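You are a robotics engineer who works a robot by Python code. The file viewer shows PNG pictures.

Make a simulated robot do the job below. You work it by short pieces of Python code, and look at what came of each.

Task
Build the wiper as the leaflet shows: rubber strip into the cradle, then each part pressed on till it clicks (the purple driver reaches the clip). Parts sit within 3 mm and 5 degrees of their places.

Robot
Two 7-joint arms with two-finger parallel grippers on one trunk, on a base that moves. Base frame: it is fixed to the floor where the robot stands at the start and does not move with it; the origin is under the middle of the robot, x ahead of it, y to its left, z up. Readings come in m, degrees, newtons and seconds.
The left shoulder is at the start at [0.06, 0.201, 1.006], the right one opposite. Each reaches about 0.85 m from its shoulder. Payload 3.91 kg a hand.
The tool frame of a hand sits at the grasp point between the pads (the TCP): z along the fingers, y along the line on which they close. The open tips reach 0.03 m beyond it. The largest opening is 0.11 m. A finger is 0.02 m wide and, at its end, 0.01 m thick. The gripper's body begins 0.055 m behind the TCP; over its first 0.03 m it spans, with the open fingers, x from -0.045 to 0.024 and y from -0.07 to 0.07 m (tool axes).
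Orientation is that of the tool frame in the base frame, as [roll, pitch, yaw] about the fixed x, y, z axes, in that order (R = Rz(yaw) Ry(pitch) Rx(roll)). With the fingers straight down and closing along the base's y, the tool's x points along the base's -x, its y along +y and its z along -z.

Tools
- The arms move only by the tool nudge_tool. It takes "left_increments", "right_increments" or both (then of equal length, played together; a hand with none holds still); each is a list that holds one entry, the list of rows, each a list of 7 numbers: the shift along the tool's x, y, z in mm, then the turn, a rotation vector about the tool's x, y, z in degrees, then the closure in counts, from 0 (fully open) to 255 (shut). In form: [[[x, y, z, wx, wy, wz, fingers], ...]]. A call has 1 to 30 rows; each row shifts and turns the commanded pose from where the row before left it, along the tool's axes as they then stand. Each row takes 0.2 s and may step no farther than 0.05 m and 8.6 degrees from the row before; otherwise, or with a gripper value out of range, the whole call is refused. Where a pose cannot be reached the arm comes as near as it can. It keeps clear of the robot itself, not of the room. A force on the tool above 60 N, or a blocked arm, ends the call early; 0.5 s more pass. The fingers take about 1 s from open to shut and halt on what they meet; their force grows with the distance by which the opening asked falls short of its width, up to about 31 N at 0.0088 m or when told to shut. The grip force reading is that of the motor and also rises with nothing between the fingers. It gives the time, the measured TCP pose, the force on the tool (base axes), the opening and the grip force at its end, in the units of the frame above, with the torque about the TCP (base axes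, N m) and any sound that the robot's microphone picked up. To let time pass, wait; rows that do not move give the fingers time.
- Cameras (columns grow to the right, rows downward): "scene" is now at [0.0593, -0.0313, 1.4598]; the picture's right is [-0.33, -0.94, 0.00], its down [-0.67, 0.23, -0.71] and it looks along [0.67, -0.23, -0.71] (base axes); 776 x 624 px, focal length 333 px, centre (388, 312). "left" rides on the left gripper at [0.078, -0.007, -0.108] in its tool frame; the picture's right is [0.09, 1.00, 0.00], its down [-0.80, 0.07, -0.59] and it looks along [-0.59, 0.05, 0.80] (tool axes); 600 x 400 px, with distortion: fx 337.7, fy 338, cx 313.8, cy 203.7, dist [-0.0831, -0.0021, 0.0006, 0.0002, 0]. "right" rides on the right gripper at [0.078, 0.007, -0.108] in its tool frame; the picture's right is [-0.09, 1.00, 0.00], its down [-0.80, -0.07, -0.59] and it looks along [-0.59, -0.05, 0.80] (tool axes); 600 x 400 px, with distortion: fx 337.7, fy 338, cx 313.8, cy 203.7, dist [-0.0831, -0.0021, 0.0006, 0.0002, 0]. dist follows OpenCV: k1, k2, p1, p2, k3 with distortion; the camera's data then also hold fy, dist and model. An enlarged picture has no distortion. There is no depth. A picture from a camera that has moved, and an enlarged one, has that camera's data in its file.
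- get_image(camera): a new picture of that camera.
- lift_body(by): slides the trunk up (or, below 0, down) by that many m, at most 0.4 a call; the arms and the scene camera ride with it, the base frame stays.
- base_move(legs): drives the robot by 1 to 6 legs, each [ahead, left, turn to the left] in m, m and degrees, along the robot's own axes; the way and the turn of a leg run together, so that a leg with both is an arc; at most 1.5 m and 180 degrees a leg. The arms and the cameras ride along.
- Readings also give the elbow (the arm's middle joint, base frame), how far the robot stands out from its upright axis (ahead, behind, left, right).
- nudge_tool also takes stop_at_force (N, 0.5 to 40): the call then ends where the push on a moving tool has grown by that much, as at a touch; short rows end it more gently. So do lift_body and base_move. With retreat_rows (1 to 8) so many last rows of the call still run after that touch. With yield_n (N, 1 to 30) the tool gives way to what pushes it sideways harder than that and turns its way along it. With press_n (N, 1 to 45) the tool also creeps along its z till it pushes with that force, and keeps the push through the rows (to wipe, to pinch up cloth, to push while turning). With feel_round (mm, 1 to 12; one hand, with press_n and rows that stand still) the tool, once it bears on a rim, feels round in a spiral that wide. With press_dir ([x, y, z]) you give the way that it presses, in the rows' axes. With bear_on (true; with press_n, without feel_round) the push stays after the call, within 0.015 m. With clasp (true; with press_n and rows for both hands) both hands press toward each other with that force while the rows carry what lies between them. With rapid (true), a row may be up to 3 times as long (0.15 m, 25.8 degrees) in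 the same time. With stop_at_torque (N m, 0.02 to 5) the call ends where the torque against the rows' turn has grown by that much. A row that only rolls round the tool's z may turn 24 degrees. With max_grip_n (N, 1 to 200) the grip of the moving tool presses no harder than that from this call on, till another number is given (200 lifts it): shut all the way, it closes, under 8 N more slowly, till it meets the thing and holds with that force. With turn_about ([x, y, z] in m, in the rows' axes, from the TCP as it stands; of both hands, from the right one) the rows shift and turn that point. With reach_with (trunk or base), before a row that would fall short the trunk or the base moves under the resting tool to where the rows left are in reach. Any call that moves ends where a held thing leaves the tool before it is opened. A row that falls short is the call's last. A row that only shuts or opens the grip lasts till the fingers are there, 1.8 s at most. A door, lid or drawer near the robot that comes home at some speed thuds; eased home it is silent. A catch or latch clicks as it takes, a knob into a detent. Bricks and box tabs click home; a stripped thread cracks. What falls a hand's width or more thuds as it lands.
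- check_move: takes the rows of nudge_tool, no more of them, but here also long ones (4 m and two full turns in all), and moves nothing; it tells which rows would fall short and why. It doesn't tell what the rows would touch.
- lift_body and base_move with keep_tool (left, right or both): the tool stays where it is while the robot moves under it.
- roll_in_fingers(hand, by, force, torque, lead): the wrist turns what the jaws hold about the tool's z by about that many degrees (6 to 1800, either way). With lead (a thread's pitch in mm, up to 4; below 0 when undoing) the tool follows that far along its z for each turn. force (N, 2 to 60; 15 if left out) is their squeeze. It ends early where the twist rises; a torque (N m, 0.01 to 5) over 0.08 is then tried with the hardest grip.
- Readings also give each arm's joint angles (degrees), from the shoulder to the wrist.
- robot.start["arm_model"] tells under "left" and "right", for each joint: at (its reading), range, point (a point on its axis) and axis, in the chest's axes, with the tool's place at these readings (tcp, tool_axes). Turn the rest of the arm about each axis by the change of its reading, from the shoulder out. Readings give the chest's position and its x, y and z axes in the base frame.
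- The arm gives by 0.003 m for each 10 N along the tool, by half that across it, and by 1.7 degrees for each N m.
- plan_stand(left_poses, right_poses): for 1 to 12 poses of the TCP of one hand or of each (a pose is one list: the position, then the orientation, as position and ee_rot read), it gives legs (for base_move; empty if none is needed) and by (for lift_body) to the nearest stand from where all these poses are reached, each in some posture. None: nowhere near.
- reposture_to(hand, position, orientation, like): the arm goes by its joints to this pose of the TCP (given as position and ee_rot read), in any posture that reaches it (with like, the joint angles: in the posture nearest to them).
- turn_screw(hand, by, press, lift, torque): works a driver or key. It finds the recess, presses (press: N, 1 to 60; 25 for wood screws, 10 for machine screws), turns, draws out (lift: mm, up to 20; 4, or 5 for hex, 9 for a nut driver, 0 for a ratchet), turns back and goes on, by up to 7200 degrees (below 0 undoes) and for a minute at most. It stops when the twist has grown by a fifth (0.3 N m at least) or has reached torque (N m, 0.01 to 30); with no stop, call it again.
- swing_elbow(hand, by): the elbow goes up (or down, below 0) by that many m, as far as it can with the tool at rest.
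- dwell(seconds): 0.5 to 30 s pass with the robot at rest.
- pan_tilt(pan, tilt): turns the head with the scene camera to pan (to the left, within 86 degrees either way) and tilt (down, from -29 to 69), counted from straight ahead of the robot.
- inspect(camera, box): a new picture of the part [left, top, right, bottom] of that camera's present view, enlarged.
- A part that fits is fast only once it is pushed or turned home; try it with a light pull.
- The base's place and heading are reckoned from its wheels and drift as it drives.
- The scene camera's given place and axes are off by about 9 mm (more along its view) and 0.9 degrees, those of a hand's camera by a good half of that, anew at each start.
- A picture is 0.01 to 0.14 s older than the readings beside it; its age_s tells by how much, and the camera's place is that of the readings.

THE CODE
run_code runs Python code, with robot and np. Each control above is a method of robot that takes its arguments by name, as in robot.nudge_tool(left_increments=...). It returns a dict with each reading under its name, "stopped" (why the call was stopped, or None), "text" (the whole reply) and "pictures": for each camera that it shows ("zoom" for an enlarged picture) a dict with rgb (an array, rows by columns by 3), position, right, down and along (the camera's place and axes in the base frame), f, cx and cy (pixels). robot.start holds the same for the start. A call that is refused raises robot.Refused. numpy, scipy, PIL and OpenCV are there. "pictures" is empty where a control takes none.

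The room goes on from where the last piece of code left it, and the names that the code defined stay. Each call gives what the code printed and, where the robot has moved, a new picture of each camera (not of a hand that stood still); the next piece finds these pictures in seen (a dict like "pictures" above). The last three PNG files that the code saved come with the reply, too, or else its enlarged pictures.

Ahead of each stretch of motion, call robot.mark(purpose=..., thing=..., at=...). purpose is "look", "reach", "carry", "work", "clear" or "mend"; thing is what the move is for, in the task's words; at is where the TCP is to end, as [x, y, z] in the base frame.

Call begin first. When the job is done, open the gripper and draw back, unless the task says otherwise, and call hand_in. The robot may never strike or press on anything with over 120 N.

Request:
begin()

```text
The code runs in /workdir/runs/start0.
time_s: 0.0
left_position: [0.4395, 0.079, 1.1164]
left_ee_rot: [-179.9, 0.0, 180.0]
left_ft_force: [-0.1, 0.9, -0.1]
left_wrist_torque: [0.01, 0.0, -0.01]
left_width: 0.1099
left_finger_force: 0.0
left_joint angles: [-29.5, 22.8, 1.5, 77.8, -17.7, 90.0, 32.6]
left_elbow: [0.1725, 0.2467, 1.3218]
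right_position: [0.3663, -0.3198, 1.1082]
right_ee_rot: [-179.9, -0.1, -180.0]
right_ft_force: [0.2, 0.1, 0.3]
right_wrist_torque: [-0.03, 0.01, -0.04]
right_width: 0.1099
right_finger_force: 0.0
right_joint angles: [-10.3, -1.0, -11.0, 92.4, -20.2, 88.5, -0.1]
right_elbow: [0.0567, -0.3177, 1.3227]
trunk travel left (down, up): [-0.45, 0.14]
robot x, y, heading: [0.0027, 0.0013, -0.0]
stands out: [0.49, 0.287, 0.322, 0.39]
chest position: [0.0015, -0.0004, 1.0062]
chest axes: [[1.0, 0.0, -0.0014], [0.0, 1.0, 0.0005], [0.0014, -0.0005, 1.0]]
head pan, tilt: [-19.2, 45.1]
at 0 s; pictures: scene, right, left
```

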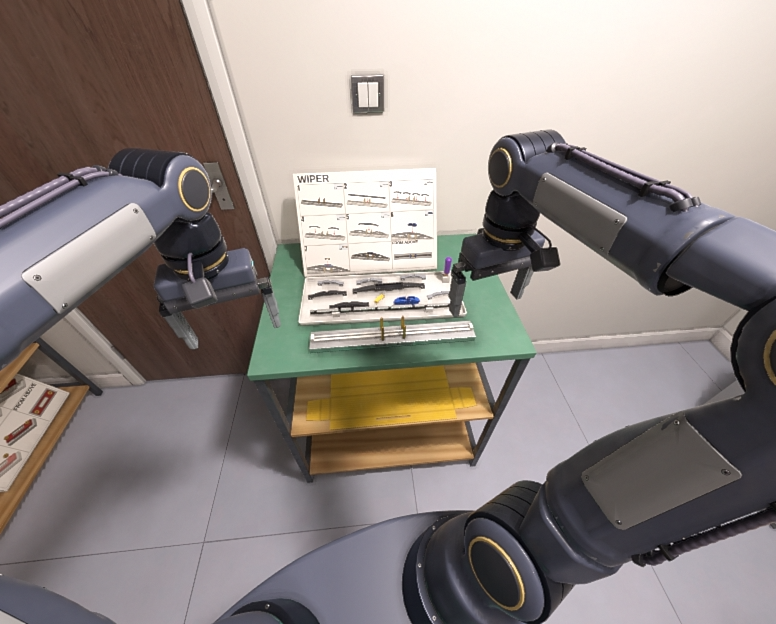

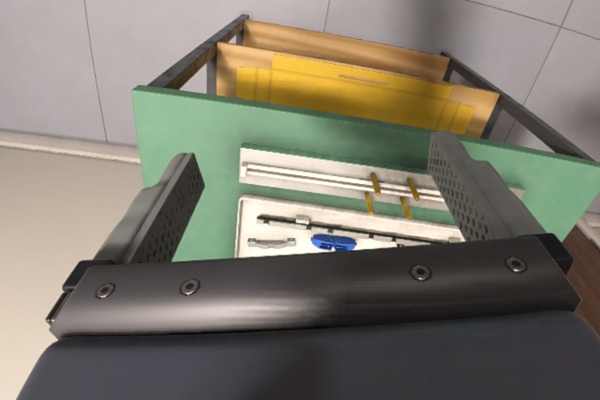

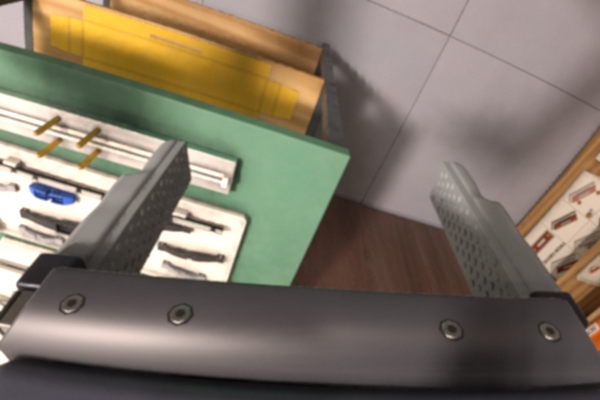

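```python
from PIL import Image
def save(im,n): Image.fromarray(np.ascontiguousarray(im)).save(n)
print(robot.start.keys())
for k,v in robot.start.items():
    if k not in('pictures','text'): print(k,v)
for k,v in robot.start['pictures'].items(): print(k,{a:b for a,b in v.items() if a!='rgb'})
r=robot.inspect(camera='scene',box=[285,160,445,285]); z1=r['pictures']['zoom']; print(z1['rgb'].shape,{a:b for a,b in z1.items() if a!='rgb'})
r=robot.inspect(camera='scene',box=[290,245,485,365]); z2=r['pictures']['zoom']
save(z1['rgb'],'a.png');save(z2['rgb'],'b.png')
```

```text
dict_keys(['stopped', 'text', 'time_s', 'left_position', 'left_ee_rot', 'left_ft_force', 'left_wrist_torque', 'left_width', 'left_finger_force', 'left_joint angles', 'left_elbow', 'right_position', 'right_ee_rot', 'right_ft_force', 'right_wrist_torque', 'right_width', 'right_finger_force', 'right_joint angles', 'right_elbow', 'trunk travel left (down, up)', 'robot x, y, heading', 'stands out', 'chest position', 'chest axes', 'head pan, tilt', 'pictures', 'arm_model'])
stopped None
time_s 0.0
left_position [0.4395, 0.079, 1.1164]
left_ee_rot [-179.9, 0.0, 180.0]
left_ft_force [-0.1, 0.9, -0.1]
left_wrist_torque [0.01, 0.0, -0.01]
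left_width 0.1099
left_finger_force 0.0
left_joint angles [-29.5, 22.8, 1.5, 77.8, -17.7, 90.0, 32.6]
left_elbow [0.1725, 0.2467, 1.3218]
right_position [0.3663, -0.3198, 1.1082]
right_ee_rot [-179.9, -0.1, -180.0]
right_ft_force [0.2, 0.1, 0.3]
right_wrist_torque [-0.03, 0.01, -0.04]
right_width 0.1099
right_finger_force 0.0
right_joint angles [-10.3, -1.0, -11.0, 92.4, -20.2, 88.5, -0.1]
right_elbow [0.0567, -0.3177, 1.3227]
trunk travel left (down, up) [-0.45, 0.14]
robot x, y, heading [0.0027, 0.0013, -0.0]
stands out [0.49, 0.287, 0.322, 0.39]
chest position [0.0015, -0.0004, 1.0062]
chest axes [[1.0, 0.0, -0.0014], [0.0, 1.0, 0.0005], [0.0014, -0.0005, 1.0]]
head pan, tilt [-19.2, 45.1]
arm_model {'left': {'at': [-29.52, 22.78, 1.46, 77.82, -17.69, 90.02, 32.56], 'range': [[-129.0, 129.0], [-84.0, 118.0], [-147.0, 147.0], [2.0, 152.0], [-164.0, 164.0], [-115.0, 115.0], [-172.0, 172.0]], 'point': [[0.0588, 0.1467, -0.151], [0.0586, 0.2019, 0.0002], [0.0926, 0.2159, 0.0947], [0.172, 0.2484, 0.3152], [0.2562, 0.1946, 0.3154], [0.435, 0.0805, 0.3159], [0.4351, 0.0804, 0.2459]], 'axis': [[-0.0013, 0.3434, 0.9392], [0.4932, 0.8172, -0.2981], [-0.3356, -0.1374, -0.9319], [0.5135, 0.8027, -0.3033], [-0.8428, 0.5382, -0.0024], [0.5382, 0.8428, 0.0006], [-0.002, 0.0006, 1.0]], 'slides': [False, False, False, False, False, False, False], 'tcp': [0.4354, 0.0803, 0.1109], 'tool_axes': [[-1.0, 0.0001, -0.002], [0.0001, 1.0, -0.0006], [0.002, -0.0006, -1.0]]}, 'right': {'at': [-10.34, -1.03, -11.0, 92.38, -20.24, 88.46, -0.14], 'range': [[-129.0, 129.0], [-84.0, 118.0], [-147.0, 147.0], [2.0, 152.0], [-164.0, 164.0], [-115.0, 115.0], [-172.0, 172.0]], 'point': [[0.0588, -0.1458, -0.1508], [0.0586, -0.2009, 0.0004], [0.0567, -0.2359, 0.0956], [0.0522, -0.3176, 0.3176], [0.152, -0.3179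, 0.3151], [0.3641, -0.3184, 0.3097], [0.3642, -0.3184, 0.2397]], 'axis': [[0.0013, 0.3424, -0.9396], [-0.1799, 0.9243, 0.3366], [-0.0189, -0.3454, 0.9383], [0.011, 0.9383, 0.3456], [0.9997, -0.0025, -0.0251], [0.0025, 1.0, -0.0003], [0.0018, -0.0003, -1.0]], 'slides': [False, False, False, False, False, False, False], 'tcp': [0.3645, -0.3185, 0.1047], 'tool_axes': [[-1.0, 0.0, -0.0018], [0.0, 1.0, -0.0003], [0.0018, -0.0003, -1.0]]}}
scene {'position': array([ 0.0593, -0.0313,  1.4598]), 'right': array([-0.3292, -0.9443,  0.    ]), 'down': array([-0.6696,  0.2335, -0.7051]), 'along': array([ 0.6658, -0.2321, -0.7092]), 'f': 333.4, 'cx': 388.0, 'cy': 312.0, 'age_s': 0.026}
right {'position': array([ 0.2899, -0.3121,  1.2182]), 'right': array([ 8.840e-02,  9.961e-01, -7.000e-04]), 'down': array([ 0.8013, -0.0708,  0.5941]), 'along': array([ 0.5918, -0.053 , -0.8043]), 'f': 337.7, 'cx': 313.8, 'cy': 203.7, 'fy': 338.0, 'dist': array([-0.0831, -0.0021,  0.0006,  0.0002,  0.    ]), 'model': 'radial', 'age_s': 0.019}
left {'position': array([0.3614, 0.0727, 1.2244]), 'right': array([-0.0878,  0.9961,  0.0022]), 'down': array([0.8028, 0.0695, 0.5921]), 'along': array([ 0.5897,  0.0538, -0.8058]), 'f': 337.7, 'cx': 313.8, 'cy': 203.7, 'fy': 338.0, 'dist': array([-0.0831, -0.0021,  0.0006,  0.0002,  0.    ]), 'model': 'radial', 'age_s': 0.021}
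(624, 776, 3) {'position': array([ 0.0593, -0.0313,  1.4598]), 'right': array([-0.3292, -0.9443,  0.    ]), 'down': array([-0.6696,  0.2335, -0.7051]), 'along': array([ 0.6658, -0.2321, -0.7092]), 'f': 1617.1, 'cx': 499.6, 'cy': 746.1, 'age_s': 0.026}
at 0 s; pictures: a.png, b.png
```

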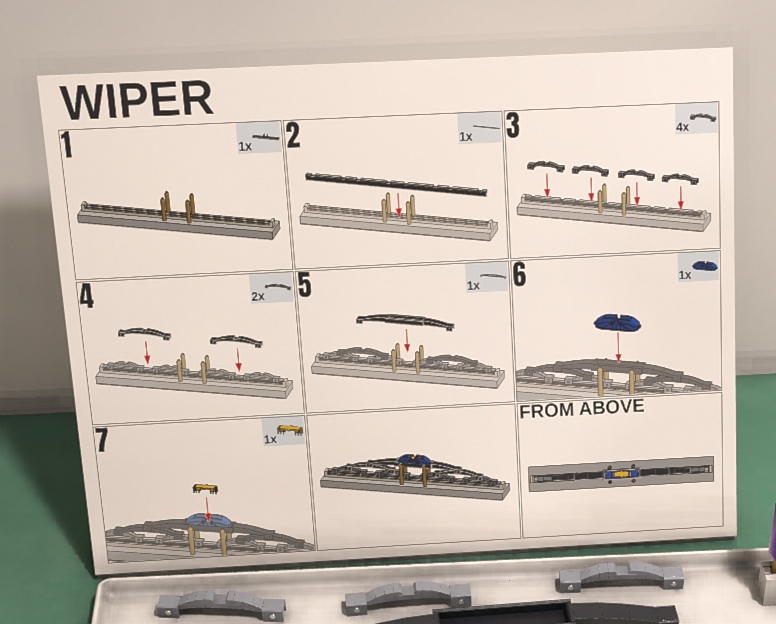

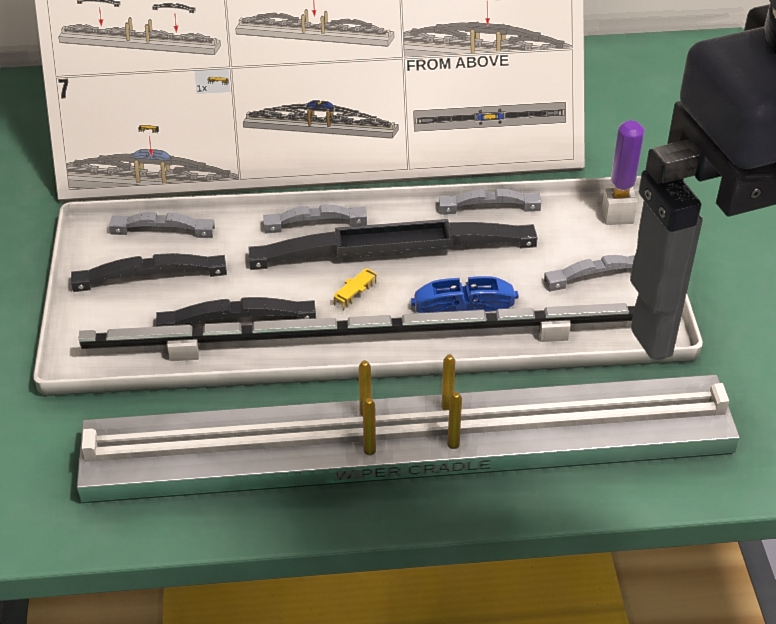

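```python
def zoom(cam,box,name=None):
    r=robot.inspect(camera=cam,box=[int(b) for b in box]); z=r['pictures']['zoom']
    if name: save(z['rgb'],name)
    return z
zoom('scene',[340,178,440,222],'a.png');zoom('scene',[298,210,395,280],'b.png');zoom('scene',[360,205,440,275],'c.png')
```

```text
at 0 s; pictures: a.png, b.png, c.png
```

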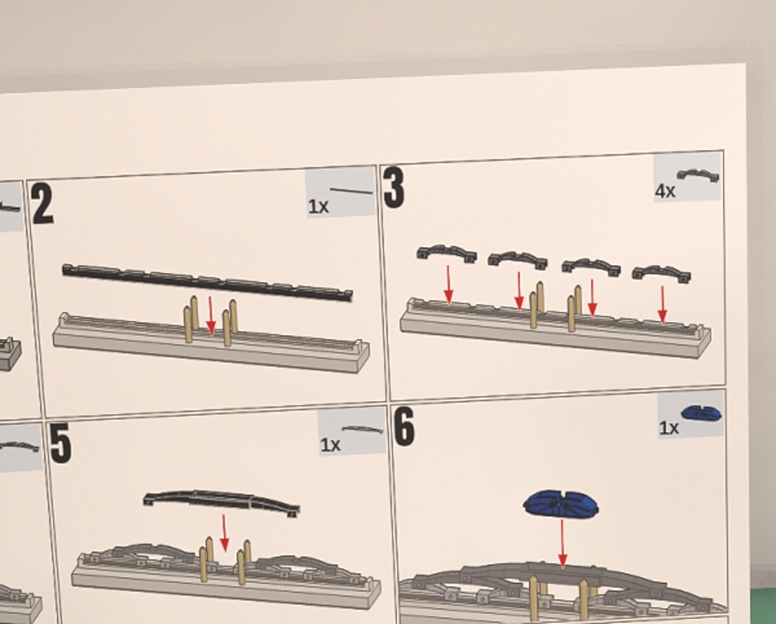

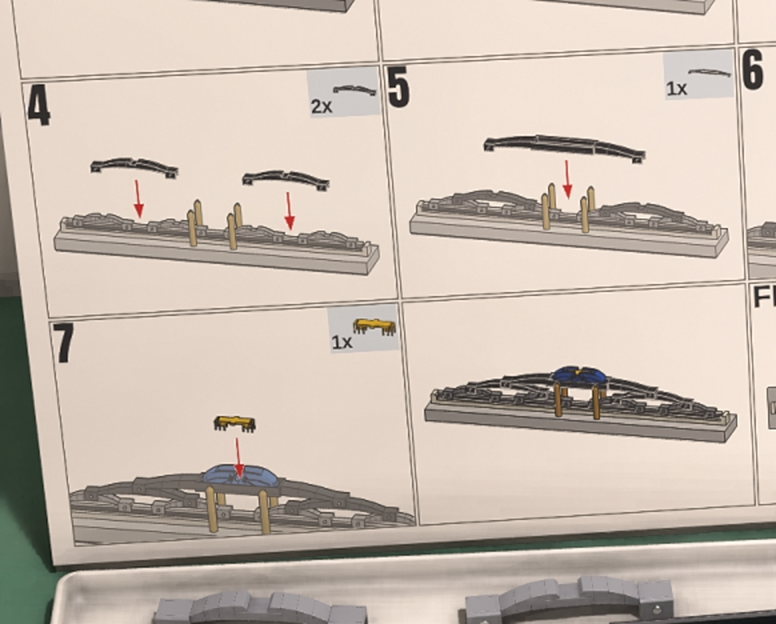

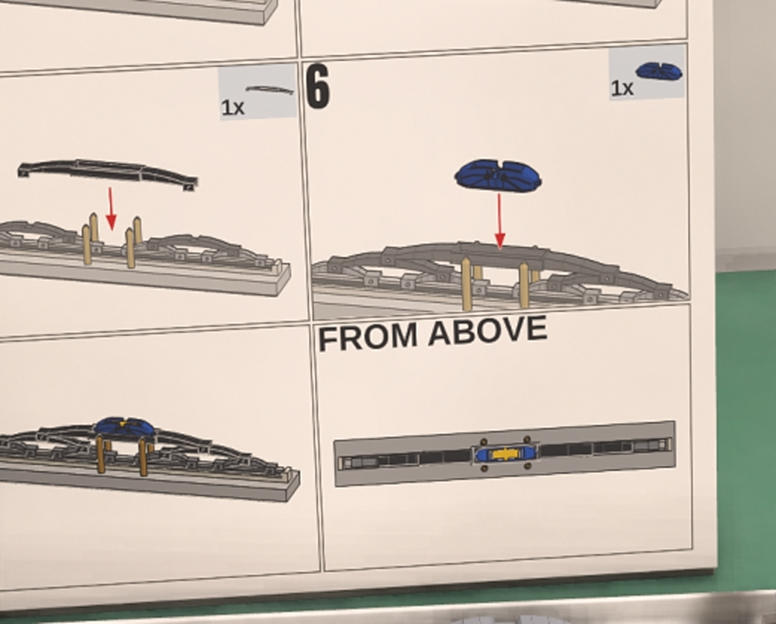

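```python
zs={}
zs['sL']=zoom('scene',[296,272,386,352],'a.png');zs['sM']=zoom('scene',[350,268,440,348],'b.png');zs['sR']=zoom('scene',[400,255,490,345],'c.png')
```

```text
at 0 s; pictures: a.png, b.png, c.png
```

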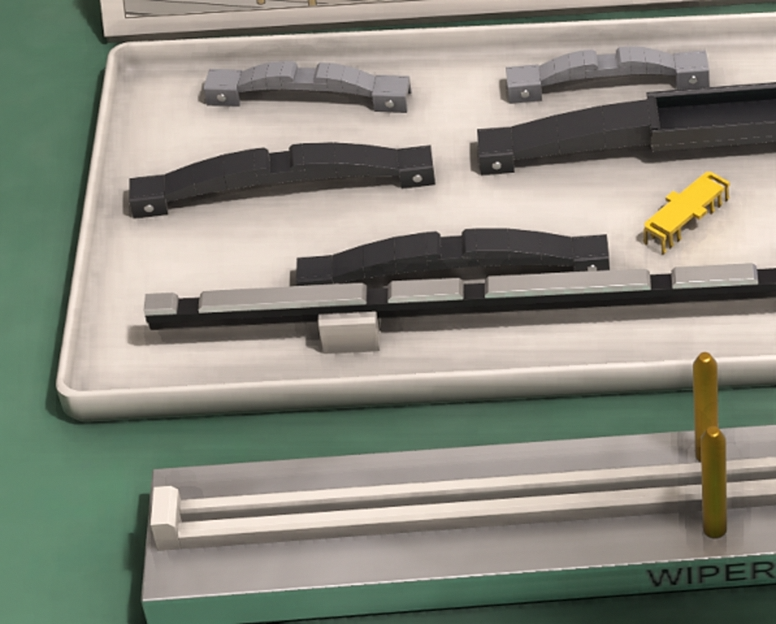

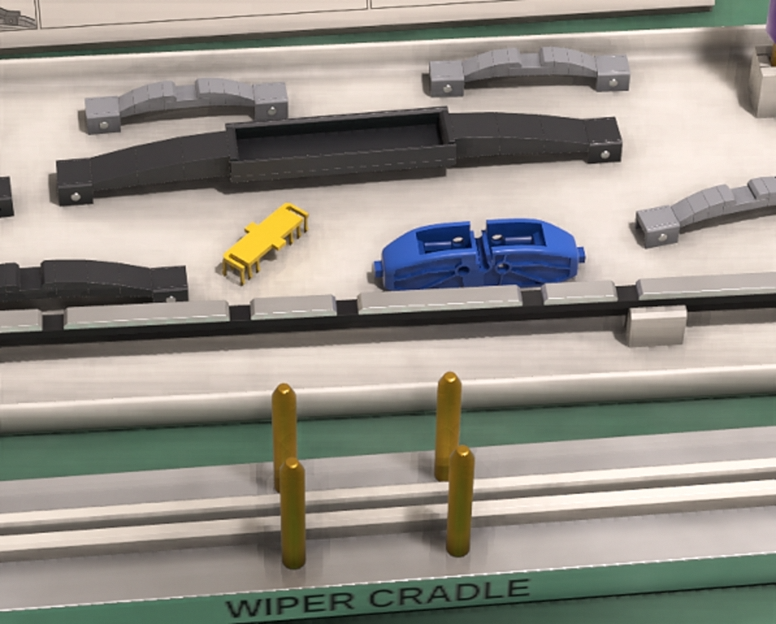

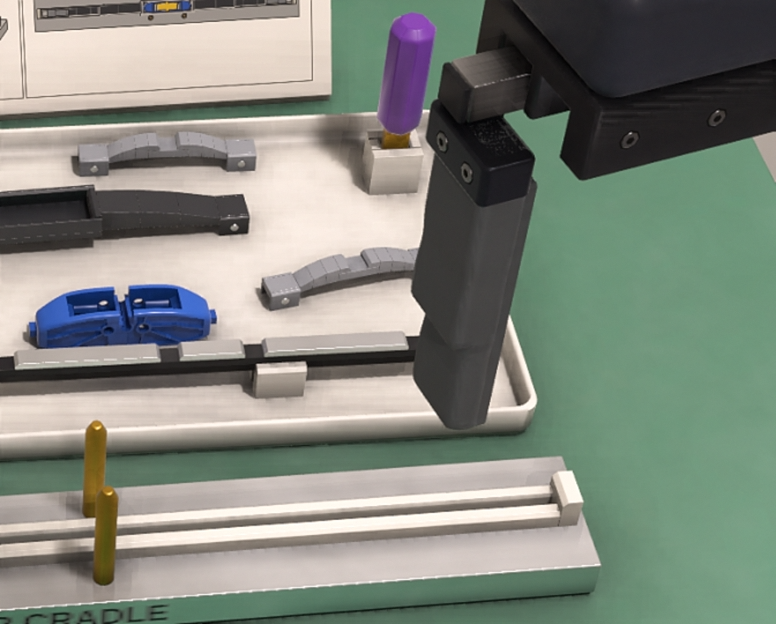

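```python
zs['rA']=zoom('right',[230,135,410,255],'a.png');zs['rB']=zoom('right',[350,150,530,270],'b.png');zs['lA']=zoom('left',[0,90,270,290],'c.png')
```

```text
at 0 s; pictures: a.png, b.png, c.png
```

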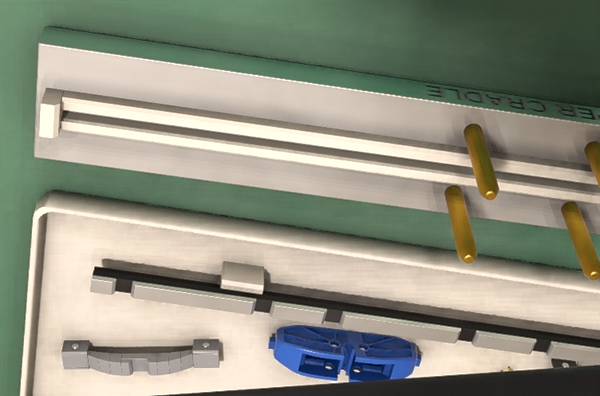

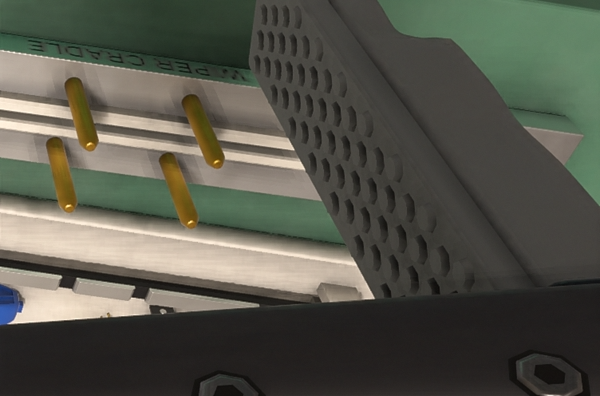

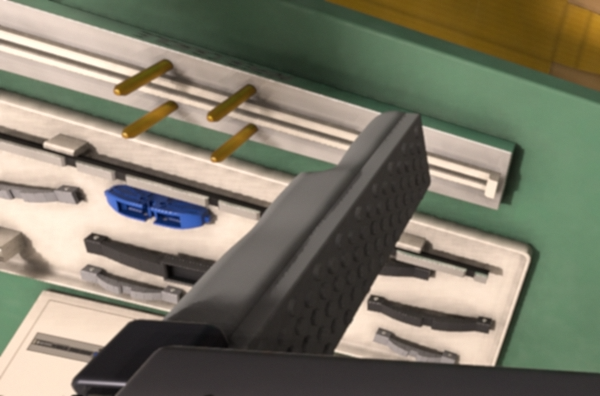

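```python
import cv2
from scipy.spatial.transform import Rotation as Rot
np.set_printoptions(precision=4,suppress=True,linewidth=160)
def ray(p,u,v):
    if 'dist' in p and p.get('dist') is not None and np.any(p['dist']):
        K=np.array([[p['f'],0,p['cx']],[0,p.get('fy',p['f']),p['cy']],[0,0,1.]])
        x,y=cv2.undistortPoints(np.array([[[u,v]]],float),K,np.array(p['dist'],float))[0,0]
    else:
        x=(u-p['cx'])/p['f'];y=(v-p['cy'])/p.get('fy',p['f'])
    d=np.array(p['along'])+x*np.array(p['right'])+y*np.array(p['down'])
    return np.array(p['position'],float),d/np.linalg.norm(d)
def onz(p,u,v,z):
    o,d=ray(p,u,v); return o+d*(z-o[2])/d[2]
def tri(obs):
    A=np.zeros((3,3));b=np.zeros(3);rs=[ray(*o) for o in obs]
    for o,d in rs:
        M=np.eye(3)-np.outer(d,d);A+=M;b+=M@o
    X=np.linalg.solve(A,b)
    return X,[round(1000*np.linalg.norm(np.cross(X-o,d)),1) for o,d in rs]
def proj(p,X):
    q=np.array(X)-p['position'];x=q@p['right']/(q@p['along']);y=q@p['down']/(q@p['along'])
    if 'dist' in p and p.get('dist') is not None and np.any(p['dist']):
        k1,k2,p1,p2,k3=p['dist'];r2=x*x+y*y;s=1+k1*r2+k2*r2*r2
        x,y=x*s+2*p1*x*y+p2*(r2+2*x*x),y*s+p1*(r2+2*y*y)+2*p2*x*y
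    return np.array([p['cx']+p['f']*x,p['cy']+p.get('fy',p['f'])*y])
for k in zs: print(k,{a:b for a,b in zs[k].items() if a in('f','fy','cx','cy','dist')},zs[k]['rgb'].shape)
pts={'NR':[('sM',462,449),('rB',90,146),('lA',119,91)],'FR':[('sM',449,375),('rB',69,208),('lA',127,135)],
'NL':[('sM',292,460),('rB',217,163),('lA',212,117)],'FL':[('sM',284,387),('rB',191,224),('lA',215,158)],
'cradle near right top':[('sR',600,565),('rA',39,43)],'cradle far right top':[('sR',562,457),('rA',34,156)],
'cradle near left top':[('sL',142,598),('rB',583,135),('lA',515,146)],'cradle far left top':[('sL',153,469),('lA',498,208)],
'grey4 pin':[('sR',286,299),('rA',206,345),('lA',68,190)],
'bow R pin':[('sR',234,227),('lA',96,238)],
'strip R end':[('sR',405,333),('rA',132,296)],
'midL pinL':[('sL',149,208),('lA',488,321)],
}
for k,v in pts.items():
    print(k,*tri([(zs[a],u,w) for a,u,w in v]))
```

```text
sL {'f': 2600.7, 'cx': 754.6, 'cy': 312.0} (624, 776, 3)
sM {'f': 2600.7, 'cx': 333.4, 'cy': 343.2} (624, 776, 3)
sR {'f': 2311.7, 'cx': -7.2, 'cy': 395.2} (624, 776, 3)
rA {'f': 1103.3, 'cx': 279.3, 'cy': 226.7} (396, 600, 3)
rB {'f': 1070.3, 'cx': -114.4, 'cy': 177.2} (396, 600, 3)
lA {'f': 600.5, 'cx': 650.8, 'cy': 226.2} (396, 600, 3)
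NR [ 0.5489 -0.2491  0.866 ] [np.float64(9.0), np.float64(7.2), np.float64(2.0)]
FR [ 0.5809 -0.2572  0.8654] [np.float64(8.7), np.float64(7.2), np.float64(1.7)]
NL [ 0.5627 -0.1975  0.8651] [np.float64(8.6), np.float64(6.9), np.float64(1.7)]
FL [ 0.5943 -0.2056  0.8647] [np.float64(8.0), np.float64(6.6), np.float64(1.5)]
cradle near right top [ 0.4882 -0.4185  0.8298] [np.float64(10.2), np.float64(10.2)]
cradle far right top [ 0.5479 -0.4373  0.818 ] [np.float64(10.0), np.float64(10.0)]
cradle near left top [ 0.5993 -0.0154  0.812 ] [np.float64(9.1), np.float64(5.2), np.float64(4.9)]
cradle far left top [ 0.6547 -0.0291  0.8177] [np.float64(3.3), np.float64(3.3)]
grey4 pin [ 0.6729 -0.38    0.8072] [np.float64(9.9), np.float64(8.2), np.float64(1.9)]
bow R pin [ 0.7099 -0.3643  0.8256] [np.float64(3.6), np.float64(3.6)]
strip R end [ 0.6369 -0.4132  0.8094] [np.float64(8.7), np.float64(8.7)]
midL pinL [ 0.8113 -0.0521  0.7926] [np.float64(1.1), np.float64(1.1)]
at 0 s; pictures: none, as the robot has not moved
```

```python
S0=robot.start['pictures']['scene']
zs['sT']=zoom('scene',[235,225,555,500],'a.png')
zs['sH']=zoom('scene',[430,190,570,330],'b.png')
zs['sHL']=zoom('scene',[145,220,295,360],'c.png')
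for n,(u,v) in {'tabFL':(248,376),'tabFR':(535,354),'tabBL':(277,244),'tabBR':(470,235),'leafBL':(304,278),'leafBR':(437,270)}.items():
    print(n,onz(S0,u,v,0.80))
for n,(k,u,v) in {'g1':('sL',306,85),'g2':('sL',608,70),'g3':('sM',530,68),'g4':('sR',357,268),'m1':('sL',280,168),'m2':('sL',452,250),'bow':('sM',340,150),'clip':('sM',266,240),'blue':('sM',480,250),'drv':('sR',395,165),'stripL':('sL',146,310)}.items():
    print(n,onz(zs[k],u,v,0.815))
print(onz(S0,309,480,0),onz(S0,473,465,0))
```

```text
tabFL [0.587  0.1322 0.8   ]
tabFR [ 0.42   -0.5431  0.8   ]
tabBL [1.1236 0.0092 0.8   ]
tabBR [ 0.9523 -0.6572  0.8   ]
leafBL [ 0.9052 -0.0499  0.8   ]
leafBR [ 0.8057 -0.457   0.8   ]
g1 [ 0.8369 -0.1205  0.815 ]
g2 [ 0.8074 -0.2323  0.815 ]
g3 [ 0.7825 -0.3648  0.815 ]
g4 [ 0.6852 -0.41    0.815 ]
m1 [ 0.7934 -0.1013  0.815 ]
m2 [ 0.7299 -0.1503  0.815 ]
bow [ 0.7609 -0.2785  0.815 ]
clip [ 0.7227 -0.2366  0.815 ]
blue [ 0.6921 -0.3082  0.815 ]
drv [ 0.7406 -0.4548  0.815 ]
stripL [ 0.7357 -0.0416  0.815 ]
[0.6166 0.1186 0.    ] [ 0.4474 -0.5482  0.    ]
at 0 s; pictures: a.png, b.png, c.png
```

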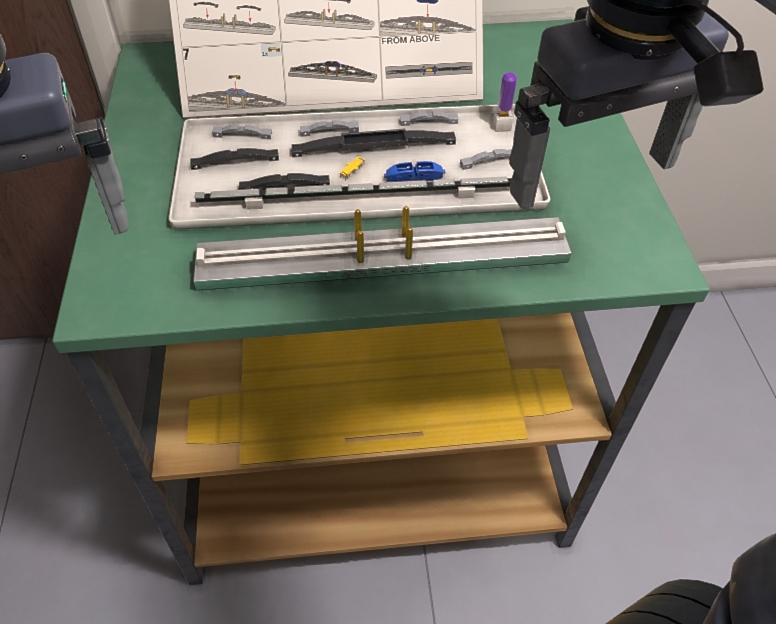

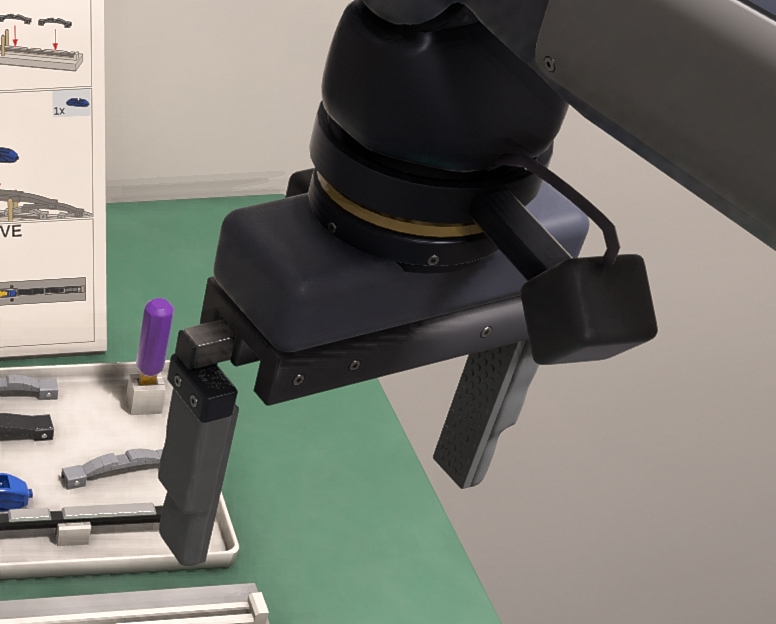

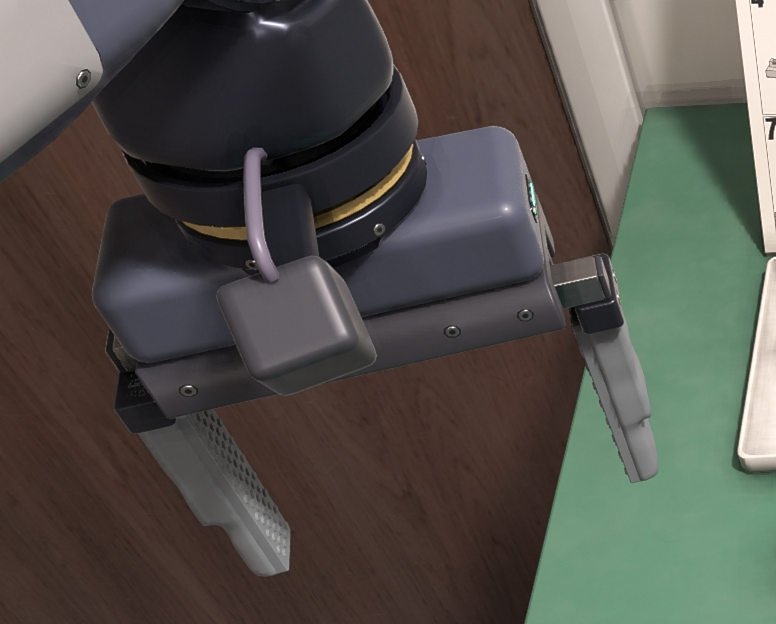

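```python
for uv in [(400,514),(330,538),(280,567),(240,597)]:
    print(uv,onz(S0,*uv,0.0),onz(S0,*uv,0.25))
# leaflet top: same width as the bottom
for z in (0.95,1.0,1.05,1.1):
    a=onz(S0,293,174,z);b=onz(S0,436,168,z);print(z,a,b,np.linalg.norm(a-b),a@[.971,-.24,0])
yaw=-104
P=[[0.83,-0.12,0.835,180,0,yaw],[0.78,-0.365,0.835,180,0,yaw],[0.74,-0.455,0.9,180,0,yaw],[0.55,-0.37,0.87,180,0,yaw],[0.62,-0.08,0.87,180,0,yaw]]
r=robot.plan_stand(right_poses=P);print(r['text'])
zs['f0a']=zoom('right',[130,130,250,210],'a.png');zs['f0b']=zoom('right',[400,110,520,190],'b.png')
```

```text
(400, 514) [ 0.3782 -0.1914  0.    ] [ 0.3236 -0.164   0.25  ]
(330, 538) [0.3903 0.0799 0.    ] [0.3336 0.0609 0.25  ]
(280, 567) [0.3637 0.2638 0.    ] [0.3115 0.2133 0.25  ]
(240, 597) [0.3258 0.399  0.    ] [0.2802 0.3253 0.25  ]
0.95 [ 1.3257 -0.1042  0.95  ] [ 1.2027 -0.622   0.95  ] 0.5322465237685511 1.312292905233504
1.0 [ 1.2015 -0.097   1.    ] [ 1.0906 -0.5641  1.    ] 0.48004502084892076 1.1899703664699197
1.05 [ 1.0773 -0.0899  1.05  ] [ 0.9784 -0.5062  1.05  ] 0.42784351792929026 1.0676478277063355
1.1 [ 0.9531 -0.0827  1.1   ] [ 0.8663 -0.4482  1.1   ] 0.37564201500965994 0.9453252889427513
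legs: [[0.225, 0.0, 0.0], [0.0, 0.0, 15.0]]
by: 0.0
at 0 s; pictures: scene, a.png, b.png
```

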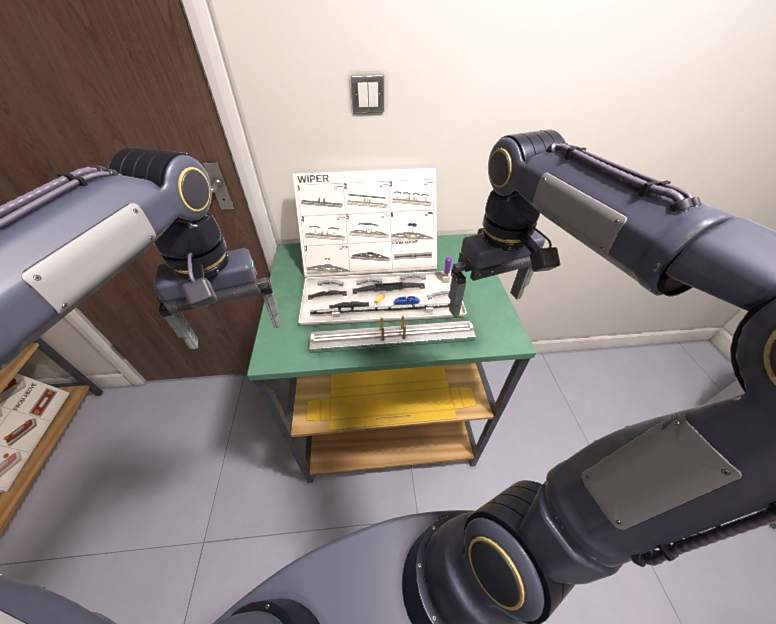

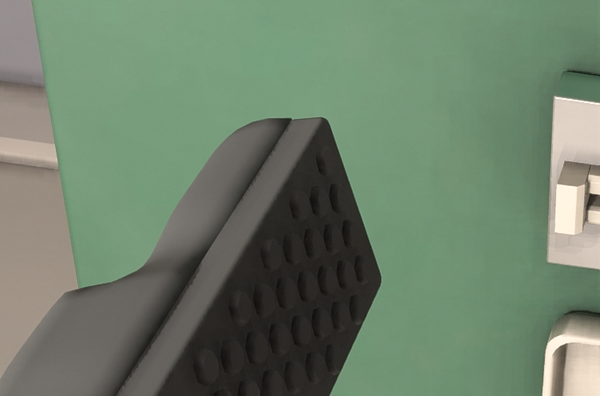

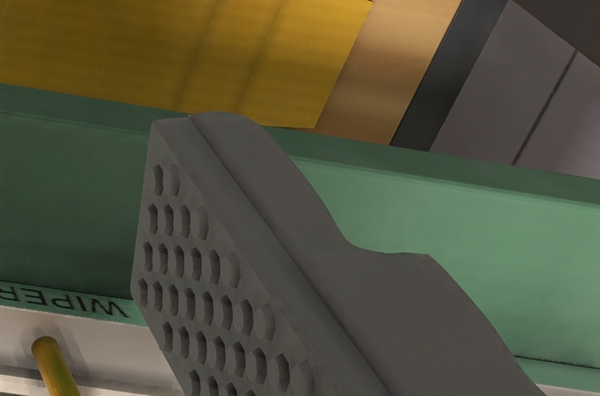

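```python
robot.mark(purpose='reach',thing='rubber strip',at=[0.546,-0.26,1.108])
r=robot.base_move(legs=[[0.18,0.055,0]]);print(r['text'])
last=r
```

```text
time_s: 2.1
left_position: [0.6177, 0.1321, 1.1165]
left_ee_rot: [180.0, -0.1, 179.9]
left_ft_force: [0.1, -0.3, -0.1]
left_wrist_torque: [0.03, -0.02, -0.02]
left_width: 0.1099
left_finger_force: 0.1
left_joint angles: [-29.5, 22.8, 1.5, 77.8, -17.7, 90.1, 32.5]
left_elbow: [0.3539, 0.2994, 1.3213]
right_position: [0.5455, -0.2683, 1.1095]
right_ee_rot: [180.0, -0.1, 179.8]
right_ft_force: [-0.4, -0.5, -0.4]
right_wrist_torque: [-0.04, 0.02, 0.04]
right_width: 0.1099
right_finger_force: 0.0
right_joint angles: [-10.3, -1.0, -11.0, 92.2, -20.2, 88.6, -0.2]
right_elbow: [0.2334, -0.2671, 1.3209]
trunk travel left (down, up): [-0.45, 0.14]
robot x, y, heading: [0.1808, 0.0513, -0.1]
stands out: [0.49, 0.287, 0.322, 0.39]
chest position: [0.1818, 0.053, 1.0063]
chest axes: [[1.0, -0.0025, -0.0013], [0.0025, 1.0, 0.0005], [0.0013, -0.0005, 1.0]]
head pan, tilt: [-19.2, 45.1]
at 2 s; pictures: scene, right, left
```

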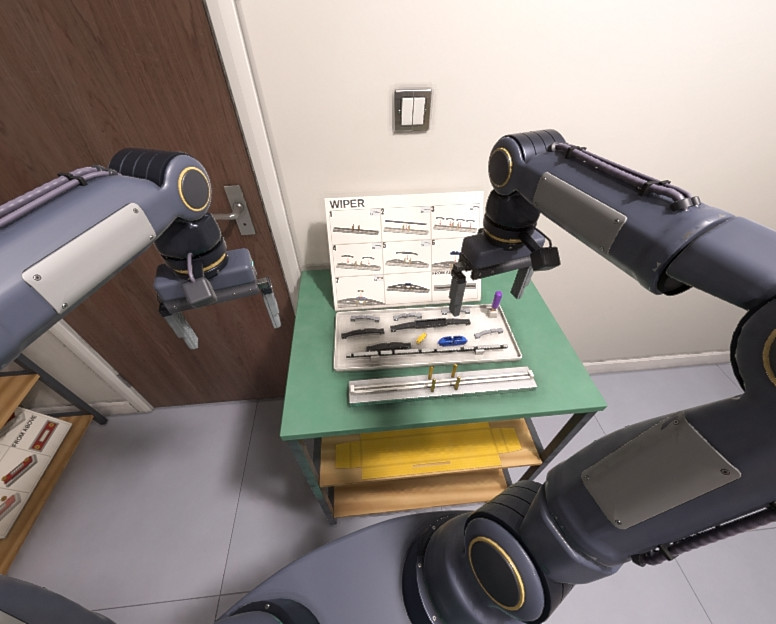

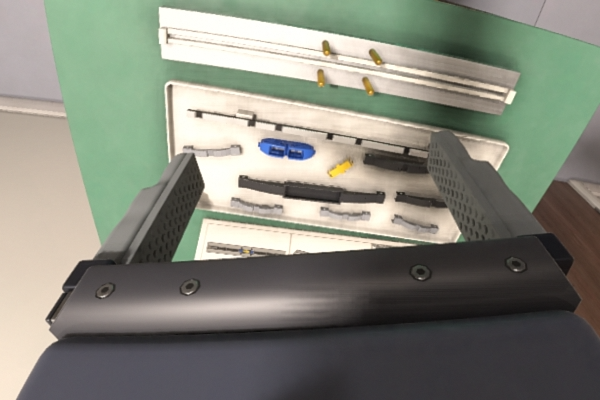

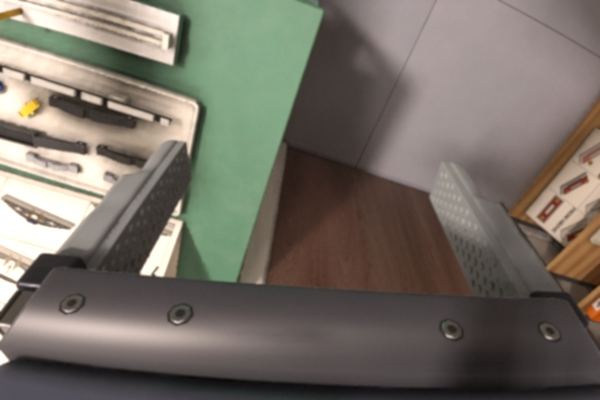

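```python
def pose(r,h='right'):
    return np.array(r[h+'_position'],float),Rot.from_euler('xyz',r[h+'_ee_rot'],degrees=True).as_matrix()
V={}
def tiles(cam,x0,y0,x1,y1,w,h):
    out=[]
    nx=int(np.ceil((x1-x0)/(w*0.85)));ny=int(np.ceil((y1-y0)/(h*0.85)))
    for y in np.linspace(y0,max(y0,y1-h),ny):
        for x in np.linspace(x0,max(x0,x1-w),nx):
            out.append(zoom(cam,[x,y,x+w,y+h]))
    return out
def mosaic(ts,scale=1.0):
    f=np.median([t['f'] for t in ts])*scale
    xs=[];ys=[]
    for t in ts:
        H,W=t['rgb'].shape[:2]
        xs+=[-t['cx']/t['f'],(W-t['cx'])/t['f']];ys+=[-t['cy']/t['f'],(H-t['cy'])/t['f']]
    cx=-min(xs)*f;cy=-min(ys)*f;W=int((max(xs)-min(xs))*f);H=int((max(ys)-min(ys))*f)
    acc=np.zeros((H,W,3),np.float32);ws=np.zeros((H,W),np.float32)
    for t in ts:
        s=f/t['f'];h,w=t['rgb'].shape[:2]
        # pixel centres at +0.5
        M=np.array([[s,0,cx-s*t['cx']+0.5*s-0.5],[0,s,cy-s*t['cy']+0.5*s-0.5]])
        wy=np.minimum(np.arange(h)+1,h-np.arange(h))[:,None];wx=np.minimum(np.arange(w)+1,w-np.arange(w))[None,:]
        wt=(np.minimum(wx,wy).astype(np.float32))**2
        a=cv2.warpAffine(t['rgb'].astype(np.float32),M,(W,H),flags=cv2.INTER_CUBIC,borderMode=cv2.BORDER_REPLICATE);b=cv2.warpAffine(wt,M,(W,H))
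        acc+=a*b[...,None];ws+=b
    t=ts[0]
    return dict(rgb=np.clip(acc/np.maximum(ws,1e-6)[...,None],0,255).astype(np.uint8),position=t['position'],right=t['right'],down=t['down'],along=t['along'],f=f,cx=cx,cy=cy)
V['s1']=mosaic(tiles('scene',325,280,550,410,128,103))
V['r1']=mosaic(tiles('right',150,0,530,265,120,80));V['r1']['tool']=pose(last)
for k in V: print(k,V[k]['rgb'].shape,V[k]['f'])
save(V['s1']['rgb'],'a.png');save(V['r1']['rgb'],'b.png')
```

```text
s1 (787, 1363, 3) 2019.9
r1 (1338, 1953, 3) 1584.6999999999998
at 2 s; pictures: a.png, b.png
```

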